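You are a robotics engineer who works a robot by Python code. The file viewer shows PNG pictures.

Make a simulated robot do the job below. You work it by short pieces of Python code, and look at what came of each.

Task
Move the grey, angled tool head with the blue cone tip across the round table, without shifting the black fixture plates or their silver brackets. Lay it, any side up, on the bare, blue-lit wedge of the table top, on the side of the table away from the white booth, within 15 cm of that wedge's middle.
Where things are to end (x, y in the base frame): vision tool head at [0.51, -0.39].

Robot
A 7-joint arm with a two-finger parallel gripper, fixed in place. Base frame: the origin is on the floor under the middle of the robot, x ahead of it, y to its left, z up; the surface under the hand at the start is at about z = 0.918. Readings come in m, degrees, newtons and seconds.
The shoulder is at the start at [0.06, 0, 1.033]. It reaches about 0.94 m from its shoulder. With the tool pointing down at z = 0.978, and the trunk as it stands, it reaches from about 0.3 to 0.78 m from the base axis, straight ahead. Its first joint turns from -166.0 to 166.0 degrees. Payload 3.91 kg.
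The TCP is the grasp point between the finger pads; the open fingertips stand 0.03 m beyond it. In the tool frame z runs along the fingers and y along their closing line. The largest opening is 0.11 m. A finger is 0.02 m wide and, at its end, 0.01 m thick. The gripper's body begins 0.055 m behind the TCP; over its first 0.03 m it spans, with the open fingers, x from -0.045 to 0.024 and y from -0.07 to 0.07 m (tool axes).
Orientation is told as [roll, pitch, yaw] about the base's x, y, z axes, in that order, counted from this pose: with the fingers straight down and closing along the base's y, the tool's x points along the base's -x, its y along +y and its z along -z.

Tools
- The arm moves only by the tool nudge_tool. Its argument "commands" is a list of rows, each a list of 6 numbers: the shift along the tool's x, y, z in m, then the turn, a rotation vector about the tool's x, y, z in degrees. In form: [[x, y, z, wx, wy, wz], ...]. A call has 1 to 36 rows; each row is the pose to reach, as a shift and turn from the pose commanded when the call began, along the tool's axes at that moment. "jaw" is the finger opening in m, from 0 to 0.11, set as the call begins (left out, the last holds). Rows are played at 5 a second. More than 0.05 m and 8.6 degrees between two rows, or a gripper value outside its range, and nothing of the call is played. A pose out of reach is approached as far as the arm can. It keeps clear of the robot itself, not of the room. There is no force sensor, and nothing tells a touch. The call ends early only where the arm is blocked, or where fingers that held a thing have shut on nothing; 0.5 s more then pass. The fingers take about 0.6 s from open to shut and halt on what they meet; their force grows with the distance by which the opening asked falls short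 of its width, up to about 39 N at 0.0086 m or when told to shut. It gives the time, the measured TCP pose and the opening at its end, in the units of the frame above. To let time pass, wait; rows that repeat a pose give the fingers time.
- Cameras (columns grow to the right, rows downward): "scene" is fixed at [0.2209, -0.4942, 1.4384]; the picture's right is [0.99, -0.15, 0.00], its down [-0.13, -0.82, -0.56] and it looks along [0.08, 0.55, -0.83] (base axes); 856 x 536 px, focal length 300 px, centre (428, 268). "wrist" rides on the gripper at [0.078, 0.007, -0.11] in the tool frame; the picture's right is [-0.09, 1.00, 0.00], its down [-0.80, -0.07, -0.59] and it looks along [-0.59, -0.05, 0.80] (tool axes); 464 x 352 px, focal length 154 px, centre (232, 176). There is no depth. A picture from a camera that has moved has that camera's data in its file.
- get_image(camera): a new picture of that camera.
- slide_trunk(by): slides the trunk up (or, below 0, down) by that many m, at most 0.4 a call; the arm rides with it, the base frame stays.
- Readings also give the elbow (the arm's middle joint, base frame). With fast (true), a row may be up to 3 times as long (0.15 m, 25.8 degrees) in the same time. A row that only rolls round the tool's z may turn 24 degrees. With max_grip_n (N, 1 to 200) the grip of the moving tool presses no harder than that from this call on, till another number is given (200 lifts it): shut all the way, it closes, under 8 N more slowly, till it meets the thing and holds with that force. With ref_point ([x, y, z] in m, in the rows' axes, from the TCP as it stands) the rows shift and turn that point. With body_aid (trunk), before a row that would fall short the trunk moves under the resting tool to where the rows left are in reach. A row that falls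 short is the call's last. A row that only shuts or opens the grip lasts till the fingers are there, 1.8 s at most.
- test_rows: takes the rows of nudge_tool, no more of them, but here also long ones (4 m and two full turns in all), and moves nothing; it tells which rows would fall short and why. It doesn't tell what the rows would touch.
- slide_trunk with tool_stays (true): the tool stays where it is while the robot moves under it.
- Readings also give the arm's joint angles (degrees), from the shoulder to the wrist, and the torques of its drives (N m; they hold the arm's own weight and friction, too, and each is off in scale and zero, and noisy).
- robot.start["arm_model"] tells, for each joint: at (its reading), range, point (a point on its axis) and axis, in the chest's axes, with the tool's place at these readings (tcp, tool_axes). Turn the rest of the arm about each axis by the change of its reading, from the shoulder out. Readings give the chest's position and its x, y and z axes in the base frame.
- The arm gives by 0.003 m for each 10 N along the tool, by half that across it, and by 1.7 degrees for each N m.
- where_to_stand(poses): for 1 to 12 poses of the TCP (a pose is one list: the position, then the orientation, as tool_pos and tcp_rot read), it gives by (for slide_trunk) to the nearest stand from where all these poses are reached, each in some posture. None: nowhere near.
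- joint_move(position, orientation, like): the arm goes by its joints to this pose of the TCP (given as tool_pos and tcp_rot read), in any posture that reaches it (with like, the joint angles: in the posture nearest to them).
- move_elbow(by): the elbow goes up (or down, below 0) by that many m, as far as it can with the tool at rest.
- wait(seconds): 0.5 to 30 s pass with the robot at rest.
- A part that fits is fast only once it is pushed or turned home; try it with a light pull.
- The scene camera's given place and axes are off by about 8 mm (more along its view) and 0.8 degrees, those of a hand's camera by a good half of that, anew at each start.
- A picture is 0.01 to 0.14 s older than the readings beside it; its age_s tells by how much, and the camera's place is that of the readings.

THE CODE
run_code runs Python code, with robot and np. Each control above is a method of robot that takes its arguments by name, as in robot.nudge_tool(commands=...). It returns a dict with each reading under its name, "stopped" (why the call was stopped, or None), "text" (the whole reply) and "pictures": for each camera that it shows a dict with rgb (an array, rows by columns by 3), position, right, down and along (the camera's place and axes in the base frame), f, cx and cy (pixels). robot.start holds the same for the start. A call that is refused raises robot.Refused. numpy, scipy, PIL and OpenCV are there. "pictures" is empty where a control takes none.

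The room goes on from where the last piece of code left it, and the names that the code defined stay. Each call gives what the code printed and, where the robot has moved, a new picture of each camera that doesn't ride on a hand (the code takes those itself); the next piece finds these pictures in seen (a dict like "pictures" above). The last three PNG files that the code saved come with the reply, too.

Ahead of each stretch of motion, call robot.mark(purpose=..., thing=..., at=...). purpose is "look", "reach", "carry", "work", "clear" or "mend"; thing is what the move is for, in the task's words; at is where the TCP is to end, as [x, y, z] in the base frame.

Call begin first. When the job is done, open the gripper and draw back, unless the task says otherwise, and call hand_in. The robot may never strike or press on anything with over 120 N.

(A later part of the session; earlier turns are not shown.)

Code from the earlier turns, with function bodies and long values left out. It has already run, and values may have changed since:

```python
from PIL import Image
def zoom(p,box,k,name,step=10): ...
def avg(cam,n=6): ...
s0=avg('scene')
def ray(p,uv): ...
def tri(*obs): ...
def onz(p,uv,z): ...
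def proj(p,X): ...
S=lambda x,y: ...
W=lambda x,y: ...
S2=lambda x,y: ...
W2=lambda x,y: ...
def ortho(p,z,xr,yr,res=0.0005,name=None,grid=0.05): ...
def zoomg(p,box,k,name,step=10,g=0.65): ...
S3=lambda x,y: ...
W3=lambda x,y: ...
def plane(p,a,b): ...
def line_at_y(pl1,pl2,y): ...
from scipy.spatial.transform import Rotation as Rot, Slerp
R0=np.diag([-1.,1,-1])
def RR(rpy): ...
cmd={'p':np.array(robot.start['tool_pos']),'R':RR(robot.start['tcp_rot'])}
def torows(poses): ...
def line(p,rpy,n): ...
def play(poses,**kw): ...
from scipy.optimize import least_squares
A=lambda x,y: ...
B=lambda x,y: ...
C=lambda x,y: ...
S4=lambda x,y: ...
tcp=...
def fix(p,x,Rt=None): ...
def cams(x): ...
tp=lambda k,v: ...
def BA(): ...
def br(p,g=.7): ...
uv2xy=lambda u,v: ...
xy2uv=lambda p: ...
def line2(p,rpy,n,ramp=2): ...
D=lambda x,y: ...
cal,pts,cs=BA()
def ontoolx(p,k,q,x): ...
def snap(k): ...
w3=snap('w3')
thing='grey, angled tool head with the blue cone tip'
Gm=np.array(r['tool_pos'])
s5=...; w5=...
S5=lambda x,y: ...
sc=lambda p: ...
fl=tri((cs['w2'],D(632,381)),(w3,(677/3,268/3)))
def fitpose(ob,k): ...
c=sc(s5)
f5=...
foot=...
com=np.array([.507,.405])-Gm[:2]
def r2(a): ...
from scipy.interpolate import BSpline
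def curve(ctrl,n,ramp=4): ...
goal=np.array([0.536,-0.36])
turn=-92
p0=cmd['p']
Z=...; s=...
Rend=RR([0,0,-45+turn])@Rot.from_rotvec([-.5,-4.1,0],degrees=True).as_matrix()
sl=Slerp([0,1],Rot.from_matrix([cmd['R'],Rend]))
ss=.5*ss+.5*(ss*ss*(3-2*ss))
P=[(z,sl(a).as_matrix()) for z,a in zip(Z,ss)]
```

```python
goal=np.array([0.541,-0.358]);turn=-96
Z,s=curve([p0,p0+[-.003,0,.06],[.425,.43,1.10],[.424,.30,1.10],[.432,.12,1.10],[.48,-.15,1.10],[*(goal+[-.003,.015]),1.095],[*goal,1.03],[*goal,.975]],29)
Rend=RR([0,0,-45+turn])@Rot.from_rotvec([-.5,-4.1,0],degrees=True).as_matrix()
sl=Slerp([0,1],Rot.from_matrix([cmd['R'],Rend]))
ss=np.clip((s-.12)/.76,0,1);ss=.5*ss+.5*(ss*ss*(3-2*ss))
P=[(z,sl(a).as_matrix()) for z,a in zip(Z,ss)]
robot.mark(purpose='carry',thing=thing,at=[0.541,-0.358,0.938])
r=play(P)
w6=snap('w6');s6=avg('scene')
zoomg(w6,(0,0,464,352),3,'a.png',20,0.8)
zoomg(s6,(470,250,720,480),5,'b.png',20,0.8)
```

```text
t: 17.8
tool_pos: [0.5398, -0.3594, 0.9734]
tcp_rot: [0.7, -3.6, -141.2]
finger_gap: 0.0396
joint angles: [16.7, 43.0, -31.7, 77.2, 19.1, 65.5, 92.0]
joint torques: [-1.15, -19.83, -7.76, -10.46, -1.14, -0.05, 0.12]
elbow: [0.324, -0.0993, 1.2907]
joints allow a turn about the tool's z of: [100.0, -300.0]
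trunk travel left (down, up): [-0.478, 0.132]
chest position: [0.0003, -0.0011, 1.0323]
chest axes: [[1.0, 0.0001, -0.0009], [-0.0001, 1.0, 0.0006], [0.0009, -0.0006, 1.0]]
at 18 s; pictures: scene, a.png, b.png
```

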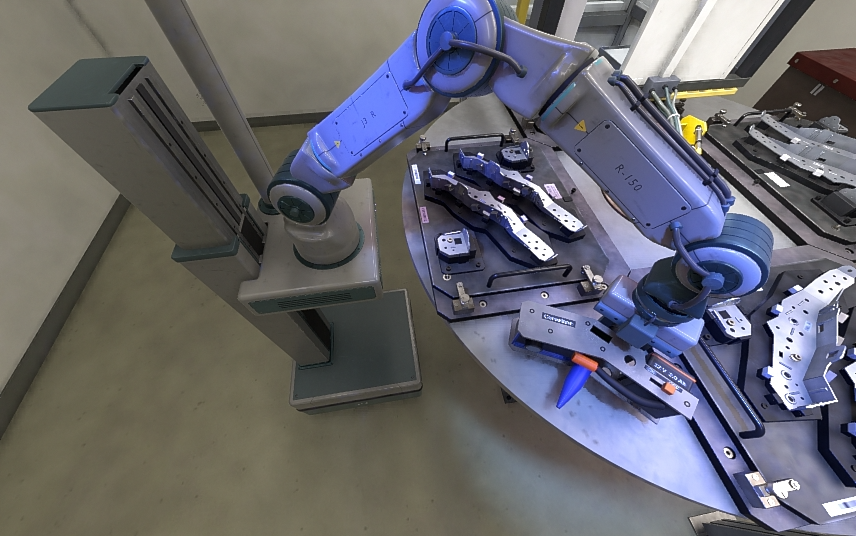

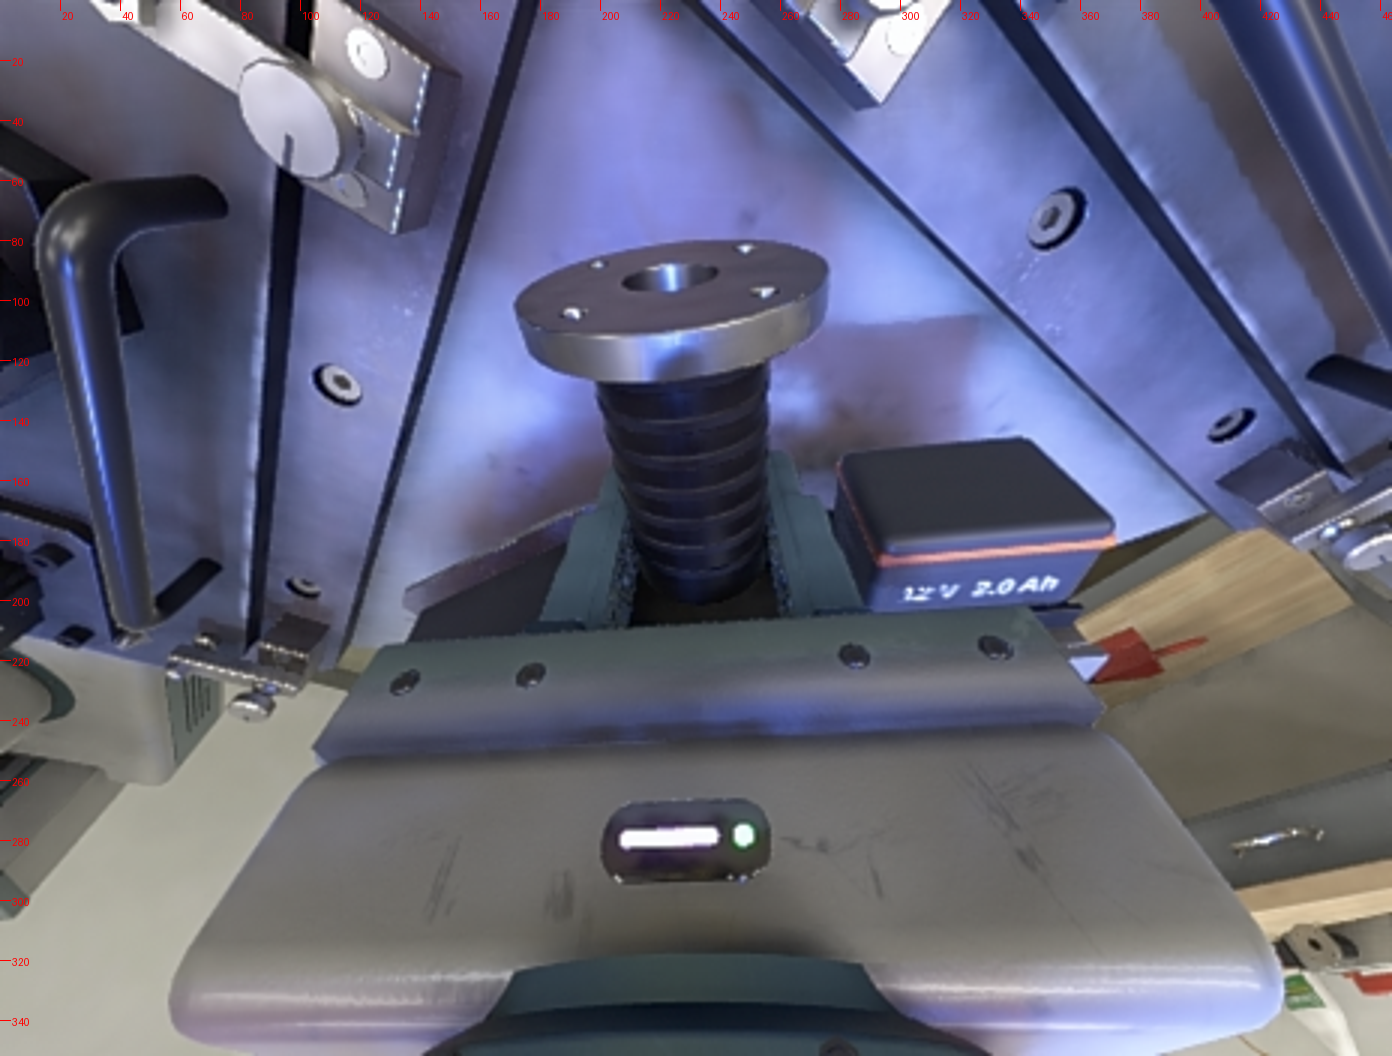

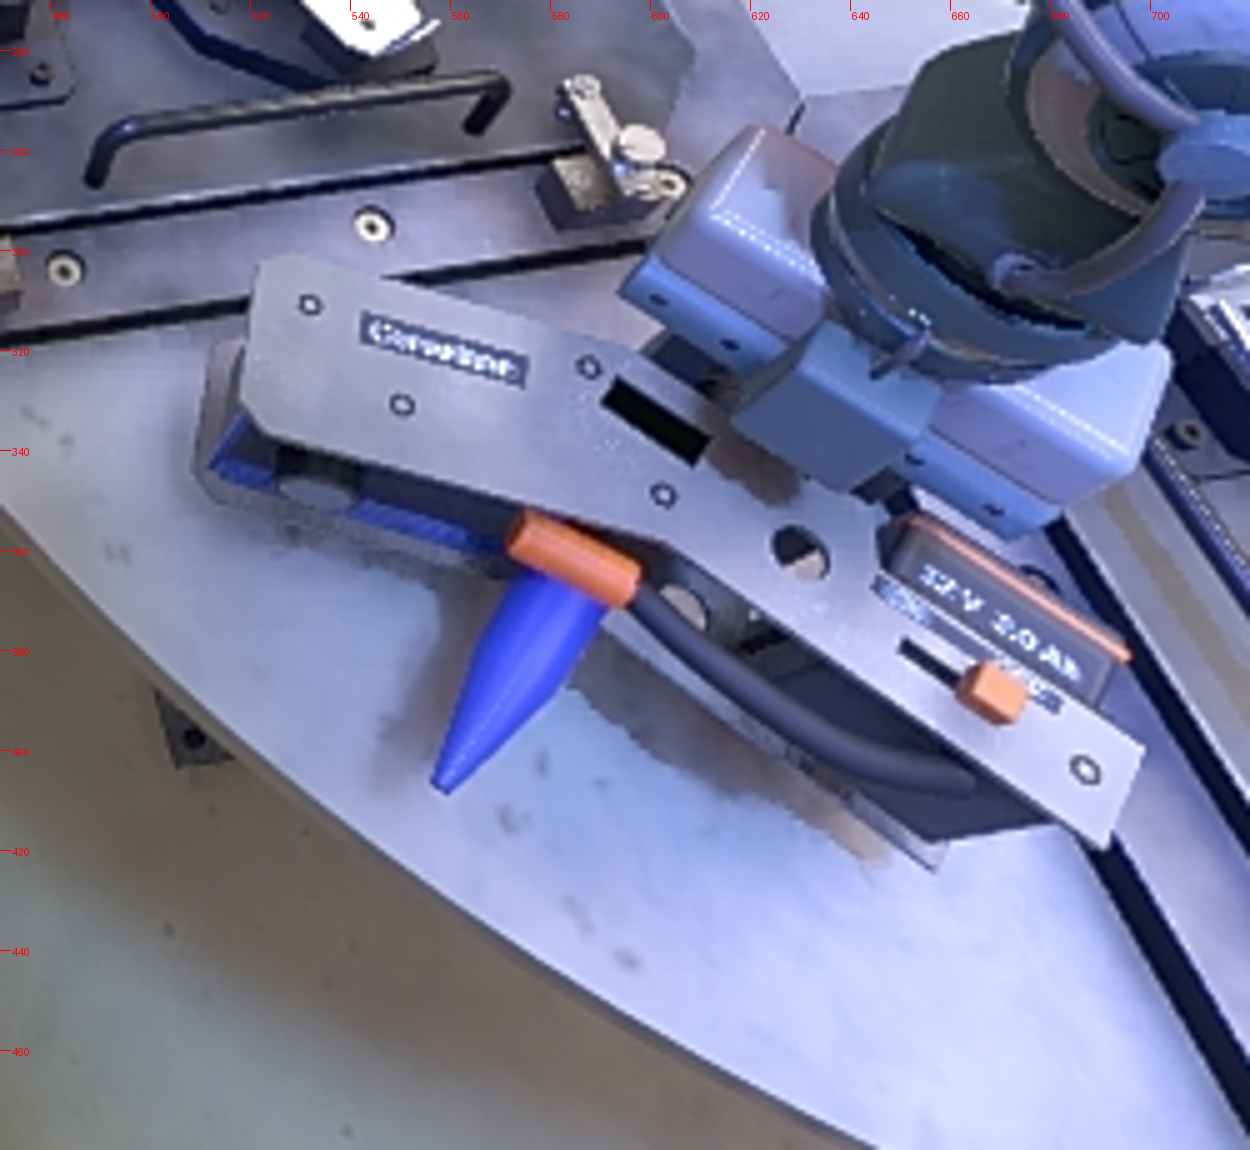

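```python
S6=lambda x,y:(470+x/5,250+y/5)
c=sc(s6)
x6,f6=fitpose([('tip',c,S6(443,786)),('screw1',c,S6(310,304)),('screw2',c,S6(402,405)),('screw3',c,S6(589,367)),('screw4',c,S6(664,495)),('round',c,S6(800,553)),('screw5',c,S6(1085,770)),
('fl',w6,(671/3,277/3)),('b1',w6,(879/3,558/3)),('b2',w6,(1116/3,540/3))],'w6')
for q in foot[[0,2,5,8,10,15,16,20]]: print(f6(np.r_[q+Gm[:2],.899]))
for q in [(535,0),(355,645),(685,0),(1205,515)]: print('edge',onz(w6,(q[0]/3,q[1]/3),.899))
print(tri((w6,(338/3,384/3)),(c,S6(372,226))),tri((w6,(303/3,585/3)),(c,S6(65,270))))
```

```text
shift [ 0.0002  0.0009 -0.0002] rot [0.9295 4.5031 0.0202] res [-0.6  0.4 -0.1 -0.2 -0.  -0.  -0.2  0.1 -0.2 -0.1  0.  -0.4  0.6 -0.  -0.2  0.   0.9 -0.2 -0.4 -0. ]
[ 0.4136 -0.2881  0.9341]
[ 0.3819 -0.3315  0.9329]
[ 0.414  -0.4406  0.9312]
[ 0.5622 -0.4839  0.9321]
[ 0.6101 -0.4408  0.9335]
[ 0.6155 -0.3405  0.9355]
[ 0.5748 -0.2898  0.9359]
[ 0.5021 -0.3335  0.9343]
edge [ 0.6159 -0.2601  0.899 ]
edge [ 0.2957 -0.2656  0.899 ]
edge [ 0.6372 -0.2922  0.899 ]
edge [ 0.6372 -0.6062  0.899 ]
(array([ 0.4893, -0.2407,  0.9155]), [0.0009, 0.0009]) (array([ 0.3661, -0.2407,  0.9158]), [0.0006, 0.0006])
at 18 s; pictures: none, as the robot has not moved
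```

```python
Rp=cmd['R']@Rot.from_rotvec([-.2,-.3,0],degrees=True).as_matrix()
rpy=Rot.from_matrix(Rp@R0.T).as_euler('xyz',degrees=True)
robot.mark(purpose='carry',thing=thing,at=[0.541,-0.358,0.938])
sl=Slerp([0,1],Rot.from_matrix([cmd['R'],Rp]))
P=[(np.array([.541,-.358,.975-.0372*a]),sl(a).as_matrix()) for a in (.15,.42,.68,.85,.95,1)]
r=play(P)
w7=snap('w7');s7=avg('scene')
zoomg(w7,(0,0,464,352),3,'a.png',20,0.8)
zoomg(s7,(470,250,720,480),5,'b.png',20,0.8)
```

```text
t: 19.4
tool_pos: [0.5425, -0.3599, 0.9394]
tcp_rot: [1.0, -5.6, -141.1]
finger_gap: 0.0398
joint angles: [15.8, 45.8, -31.8, 78.7, 18.8, 61.7, 92.7]
joint torques: [-0.94, -16.68, -7.02, -7.38, -0.64, 0.23, 0.11]
elbow: [0.3398, -0.0972, 1.2753]
joints allow a turn about the tool's z of: [100.0, -310.0]
trunk travel left (down, up): [-0.478, 0.132]
chest position: [0.0, -0.0006, 1.0324]
chest axes: [[1.0, 0.0003, -0.0006], [-0.0003, 1.0, 0.0001], [0.0006, -0.0001, 1.0]]
at 19 s; pictures: scene, a.png, b.png
```

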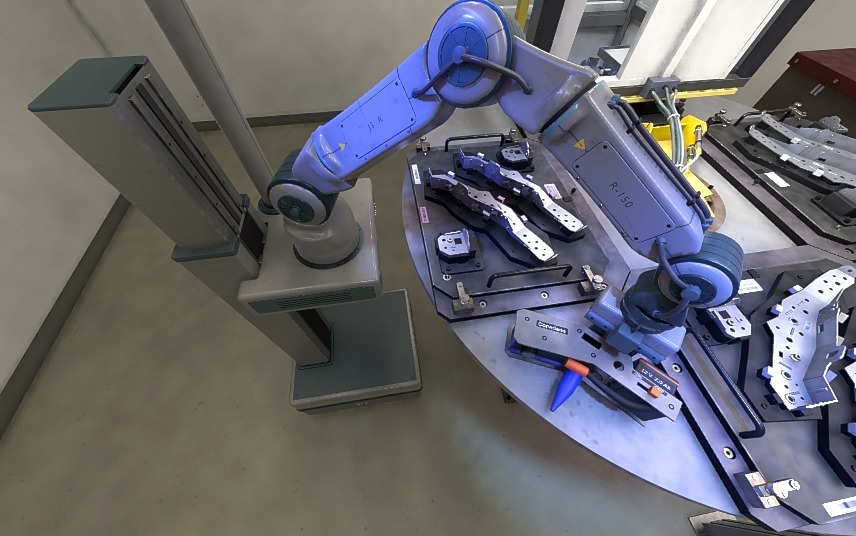

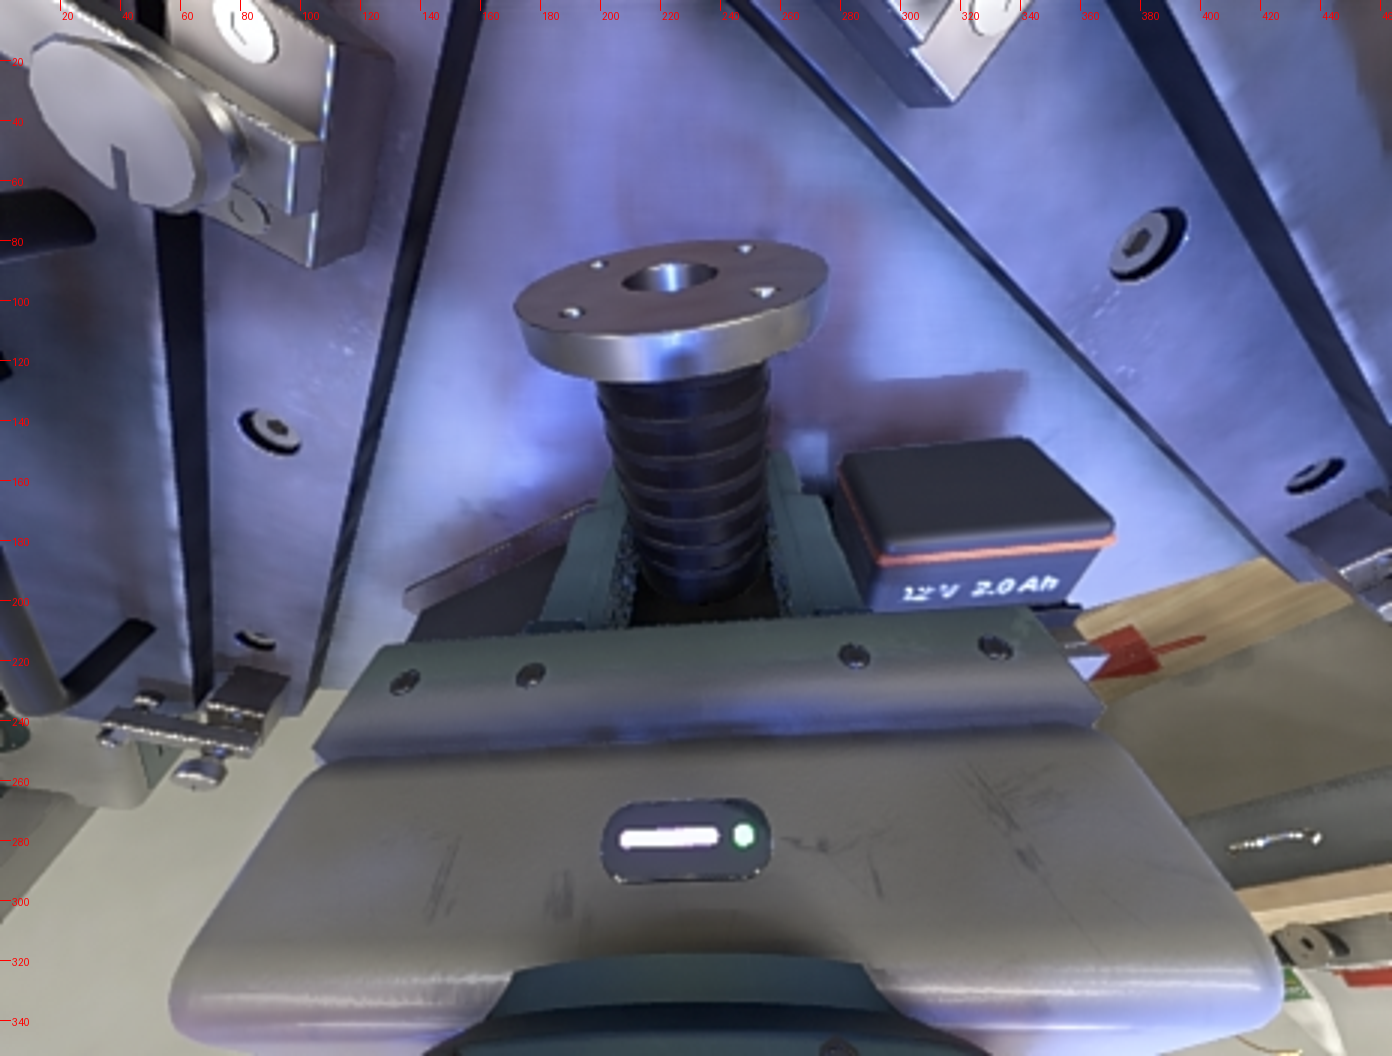

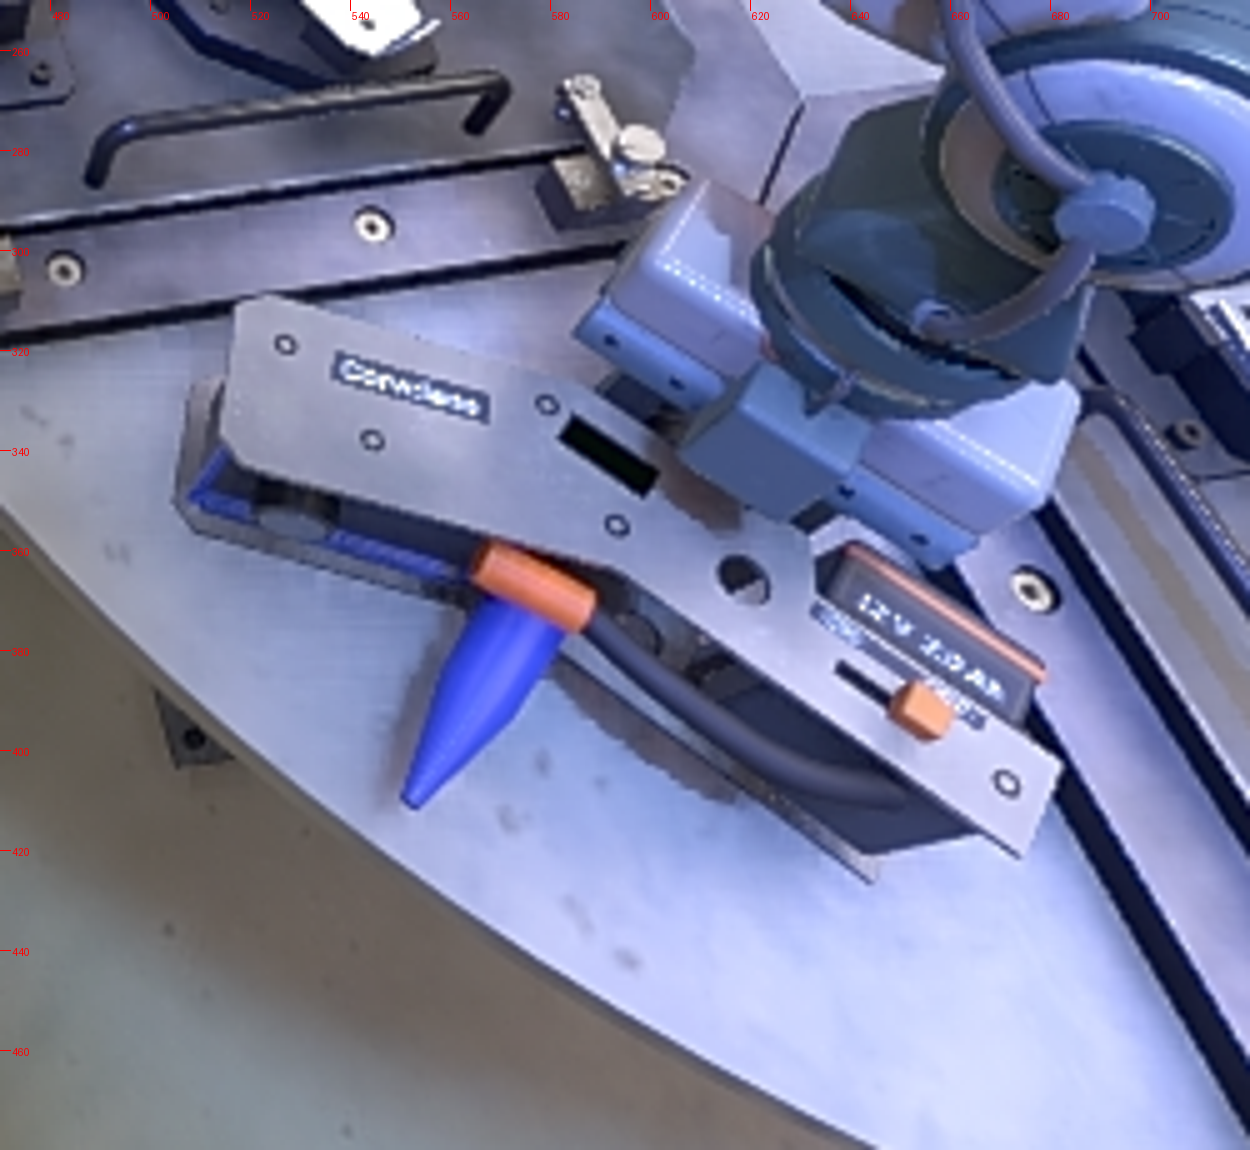

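```python
p,R=cmd['p'].copy(),cmd['R'].copy()
ds=[(0,0,0),(0,0,0),(.002,0,-.008),(.004,0,-.028),(.005,0,-.06),(.005,0,-.10),(.005,0,-.135),(.005,0,-.158),(.005,0,-.168)]
P=[(p+R@np.array(d),R) for d in ds]
robot.mark(purpose='clear',thing=thing,at=[float(v) for v in P[-1][0]])
r=play(P,jaw=0.05)
w8=snap('w8');s8=avg('scene')
zoomg(w8,(0,0,464,352),3,'a.png',20,0.8)
zoomg(s8,(470,250,720,480),5,'b.png',20,0.8)
d=np.abs(s8['rgb'].astype(int)-s0['rgb'].astype(int)).max(2)
Image.fromarray(np.clip(d*3,0,255).astype(np.uint8)).crop((390,0,856,536)).resize((932,1072)).save('c.png')
```

```text
t: 22.7
tool_pos: [0.5522, -0.3468, 1.1051]
tcp_rot: [0.8, -4.1, -141.1]
finger_gap: 0.0497
joint angles: [16.1, 38.8, -33.6, 62.3, 16.2, 83.8, 95.9]
joint torques: [-1.57, -14.71, -4.29, -6.34, -0.23, -0.02, 0.11]
elbow: [0.3062, -0.0937, 1.3118]
joints allow a turn about the tool's z of: [90.0, -290.0]
trunk travel left (down, up): [-0.478, 0.132]
chest position: [-0.0003, 0.0006, 1.0316]
chest axes: [[1.0, 0.0001, -0.0001], [-0.0001, 1.0, -0.0001], [0.0001, 0.0001, 1.0]]
at 23 s; pictures: scene, a.png, b.png, c.png
```

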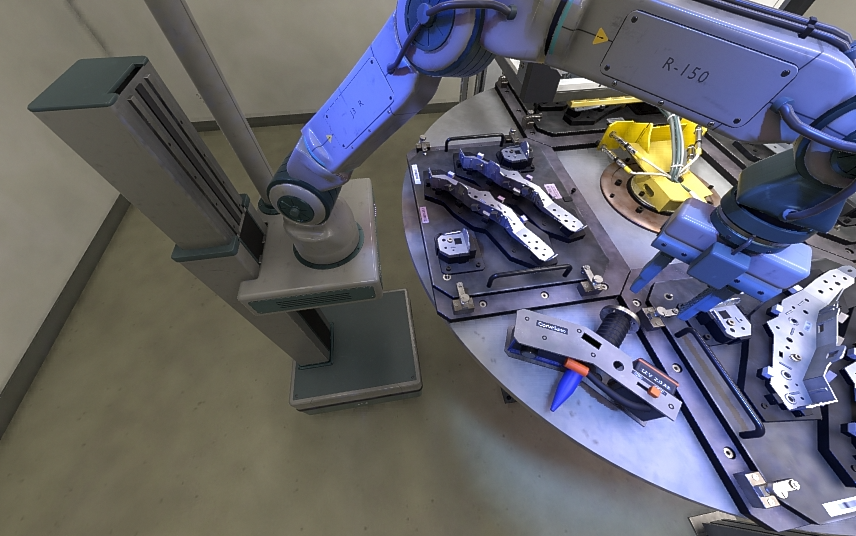

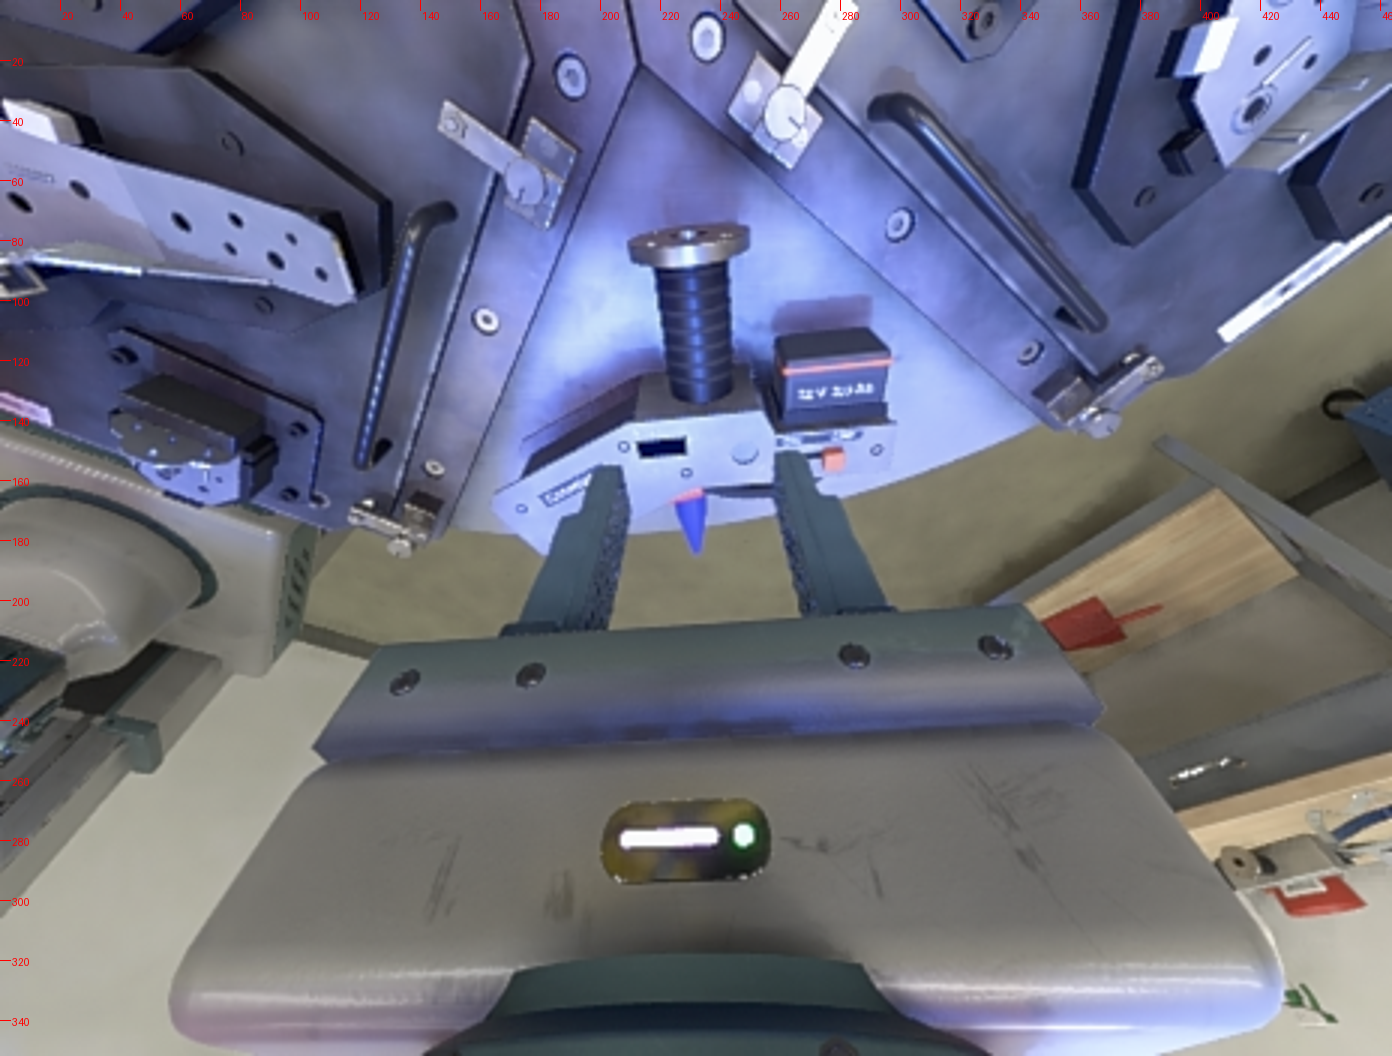

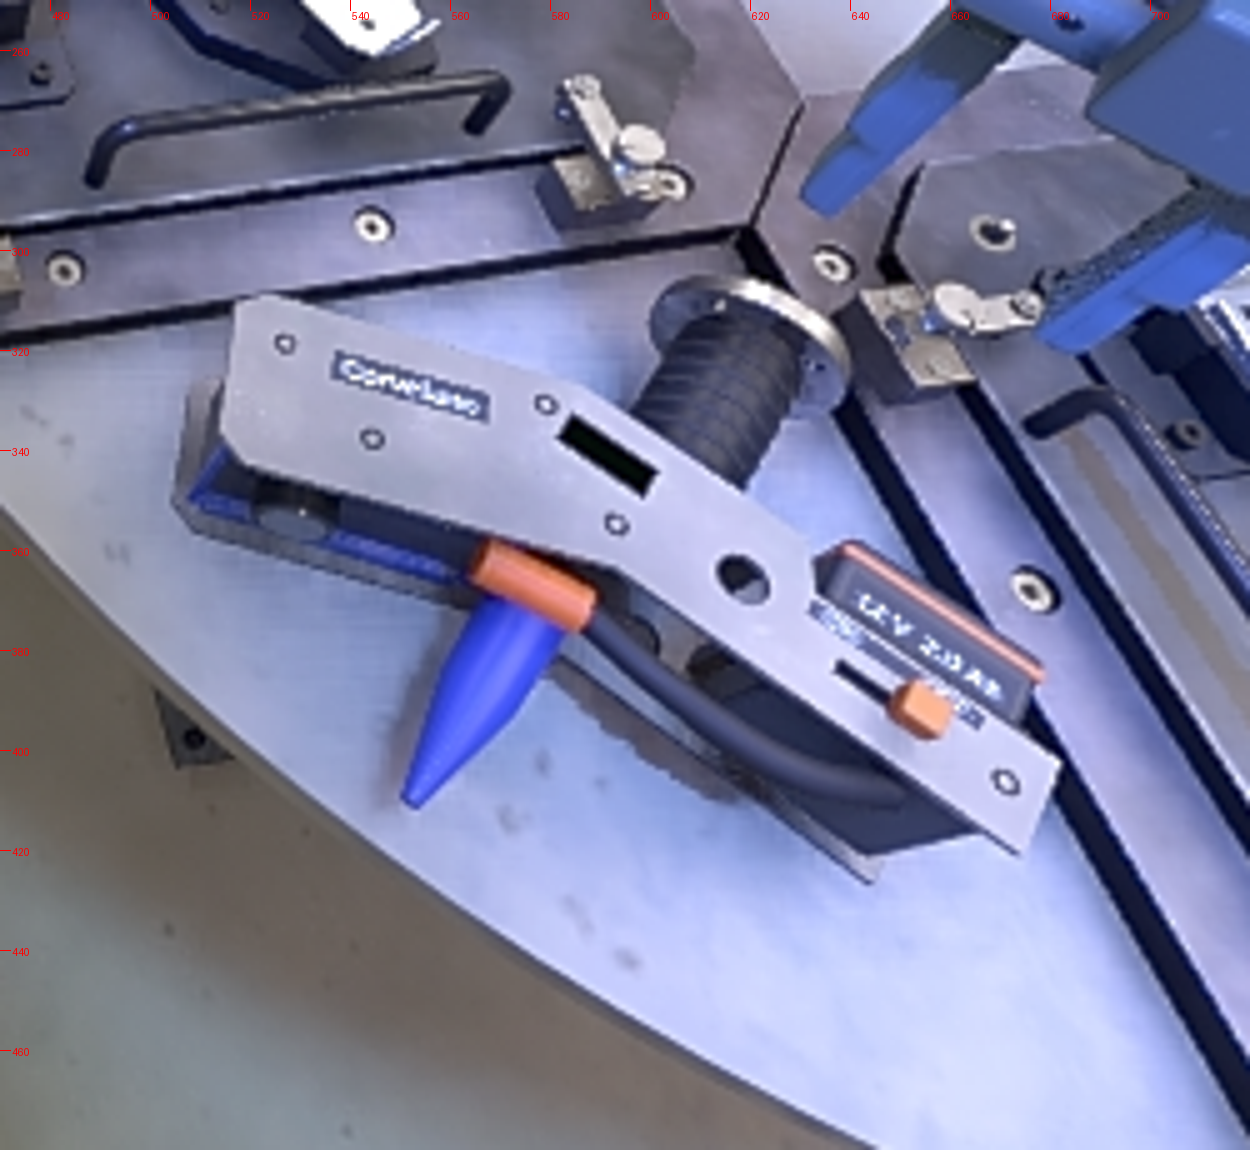

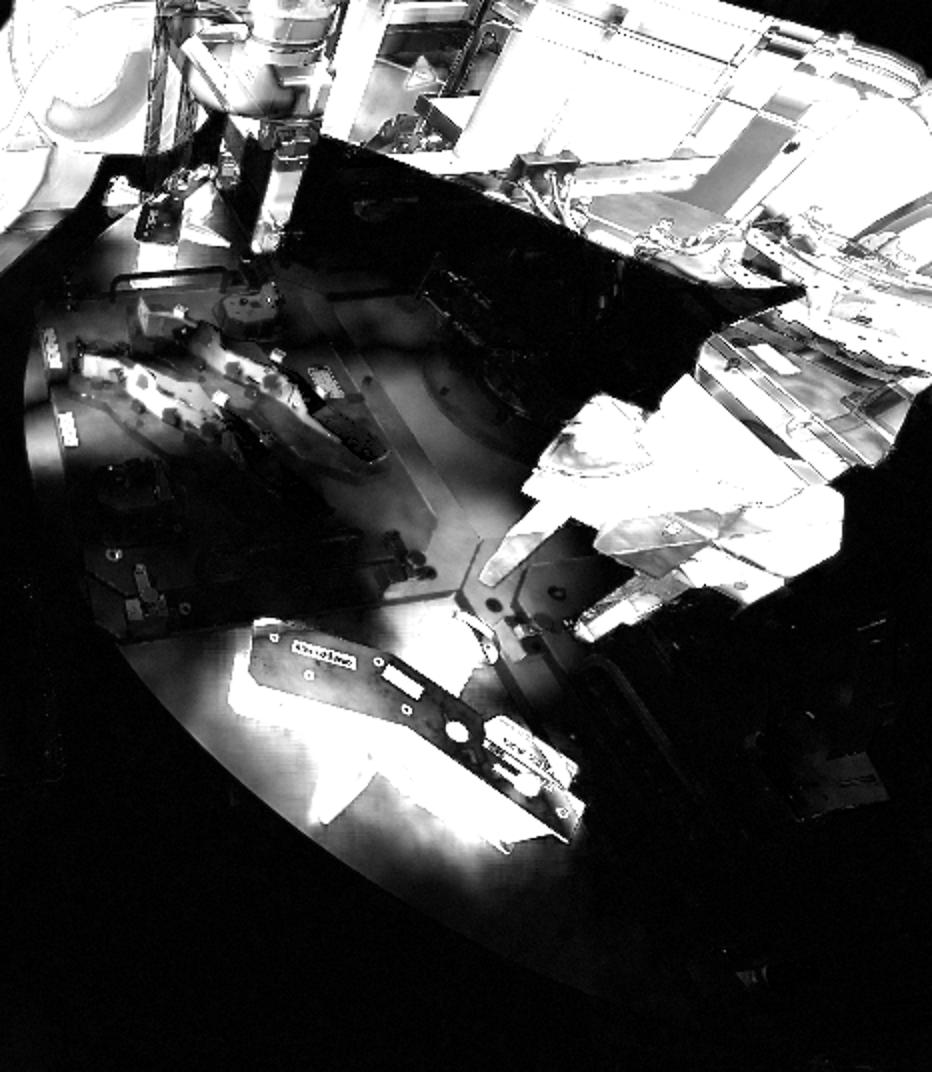

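```python
c=sc(s8);Q={}
for n,a,b in [('screw1',(285,343),(521,509)),('screw3',(546,403),(623,446)),('screw4',(616,523),(686,472)),('screw5',(1005,781),(877,450))]:
    Q[n],e=tri((c,S6(*a)),(w8,(b[0]/3,b[1]/3)));print(n,Q[n],e)
a=np.array([pts[n] for n in Q]);b=np.array(list(Q.values()))
Rr,_=Rot.align_vectors(b-b.mean(0),a-a.mean(0));m=Rr.apply(np.array([.507,.405,.935])-a.mean(0))+b.mean(0)
print('middle',m,'off',np.hypot(m[0]-.51,m[1]+.39),Rr.as_euler('xyz',degrees=True))
im=np.concatenate([s0['rgb'][125:330,400:640],s8['rgb'][125:330,400:640]],1)
Image.fromarray(im).resize((1440,615),Image.BICUBIC).save('a.png')
```

```text
screw1 [ 0.4153 -0.3047  0.9706] [0.0004, 0.0004]
screw3 [ 0.4916 -0.338   0.9702] [0.0006, 0.0006]
screw4 [ 0.496  -0.3785  0.9699] [0.0004, 0.0004]
screw5 [ 0.5705 -0.4651  0.9698] [0.0002, 0.0002]
middle [ 0.5082 -0.3744  0.9338] off 0.015657480604707782 [  0.0516   0.3663 -96.112 ]
at 23 s; pictures: a.png
```

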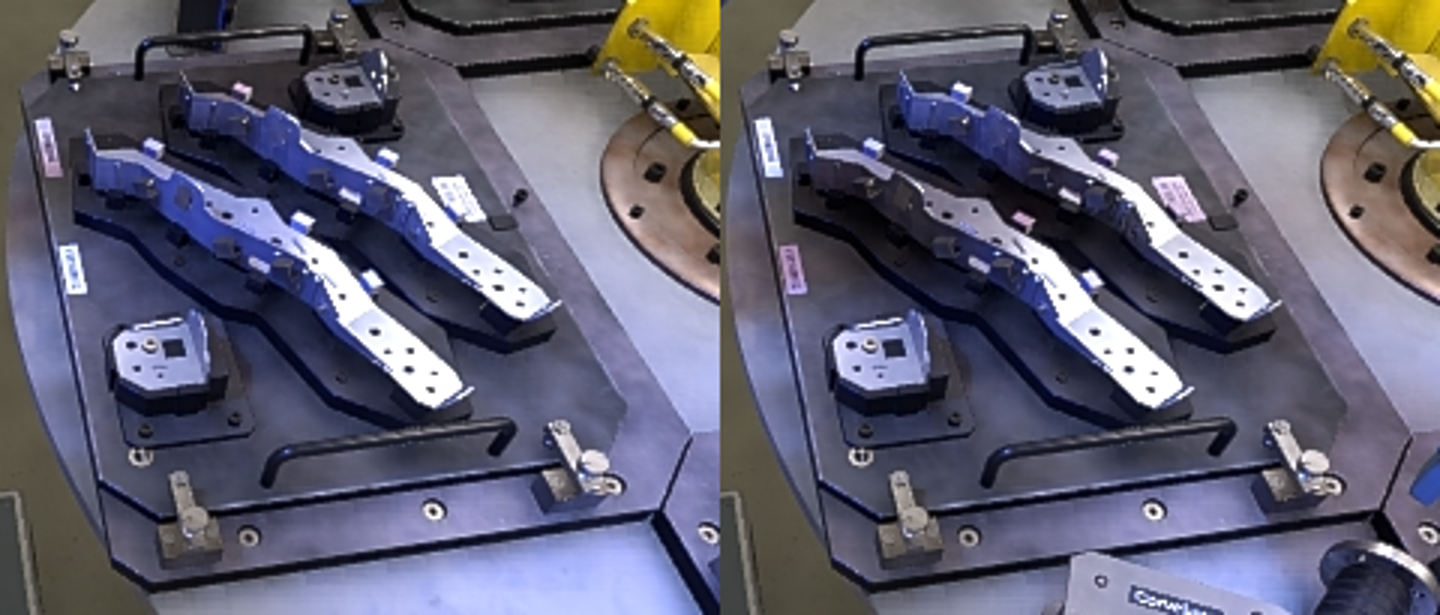

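Request:
hand_in()

```text
Handed in.
```

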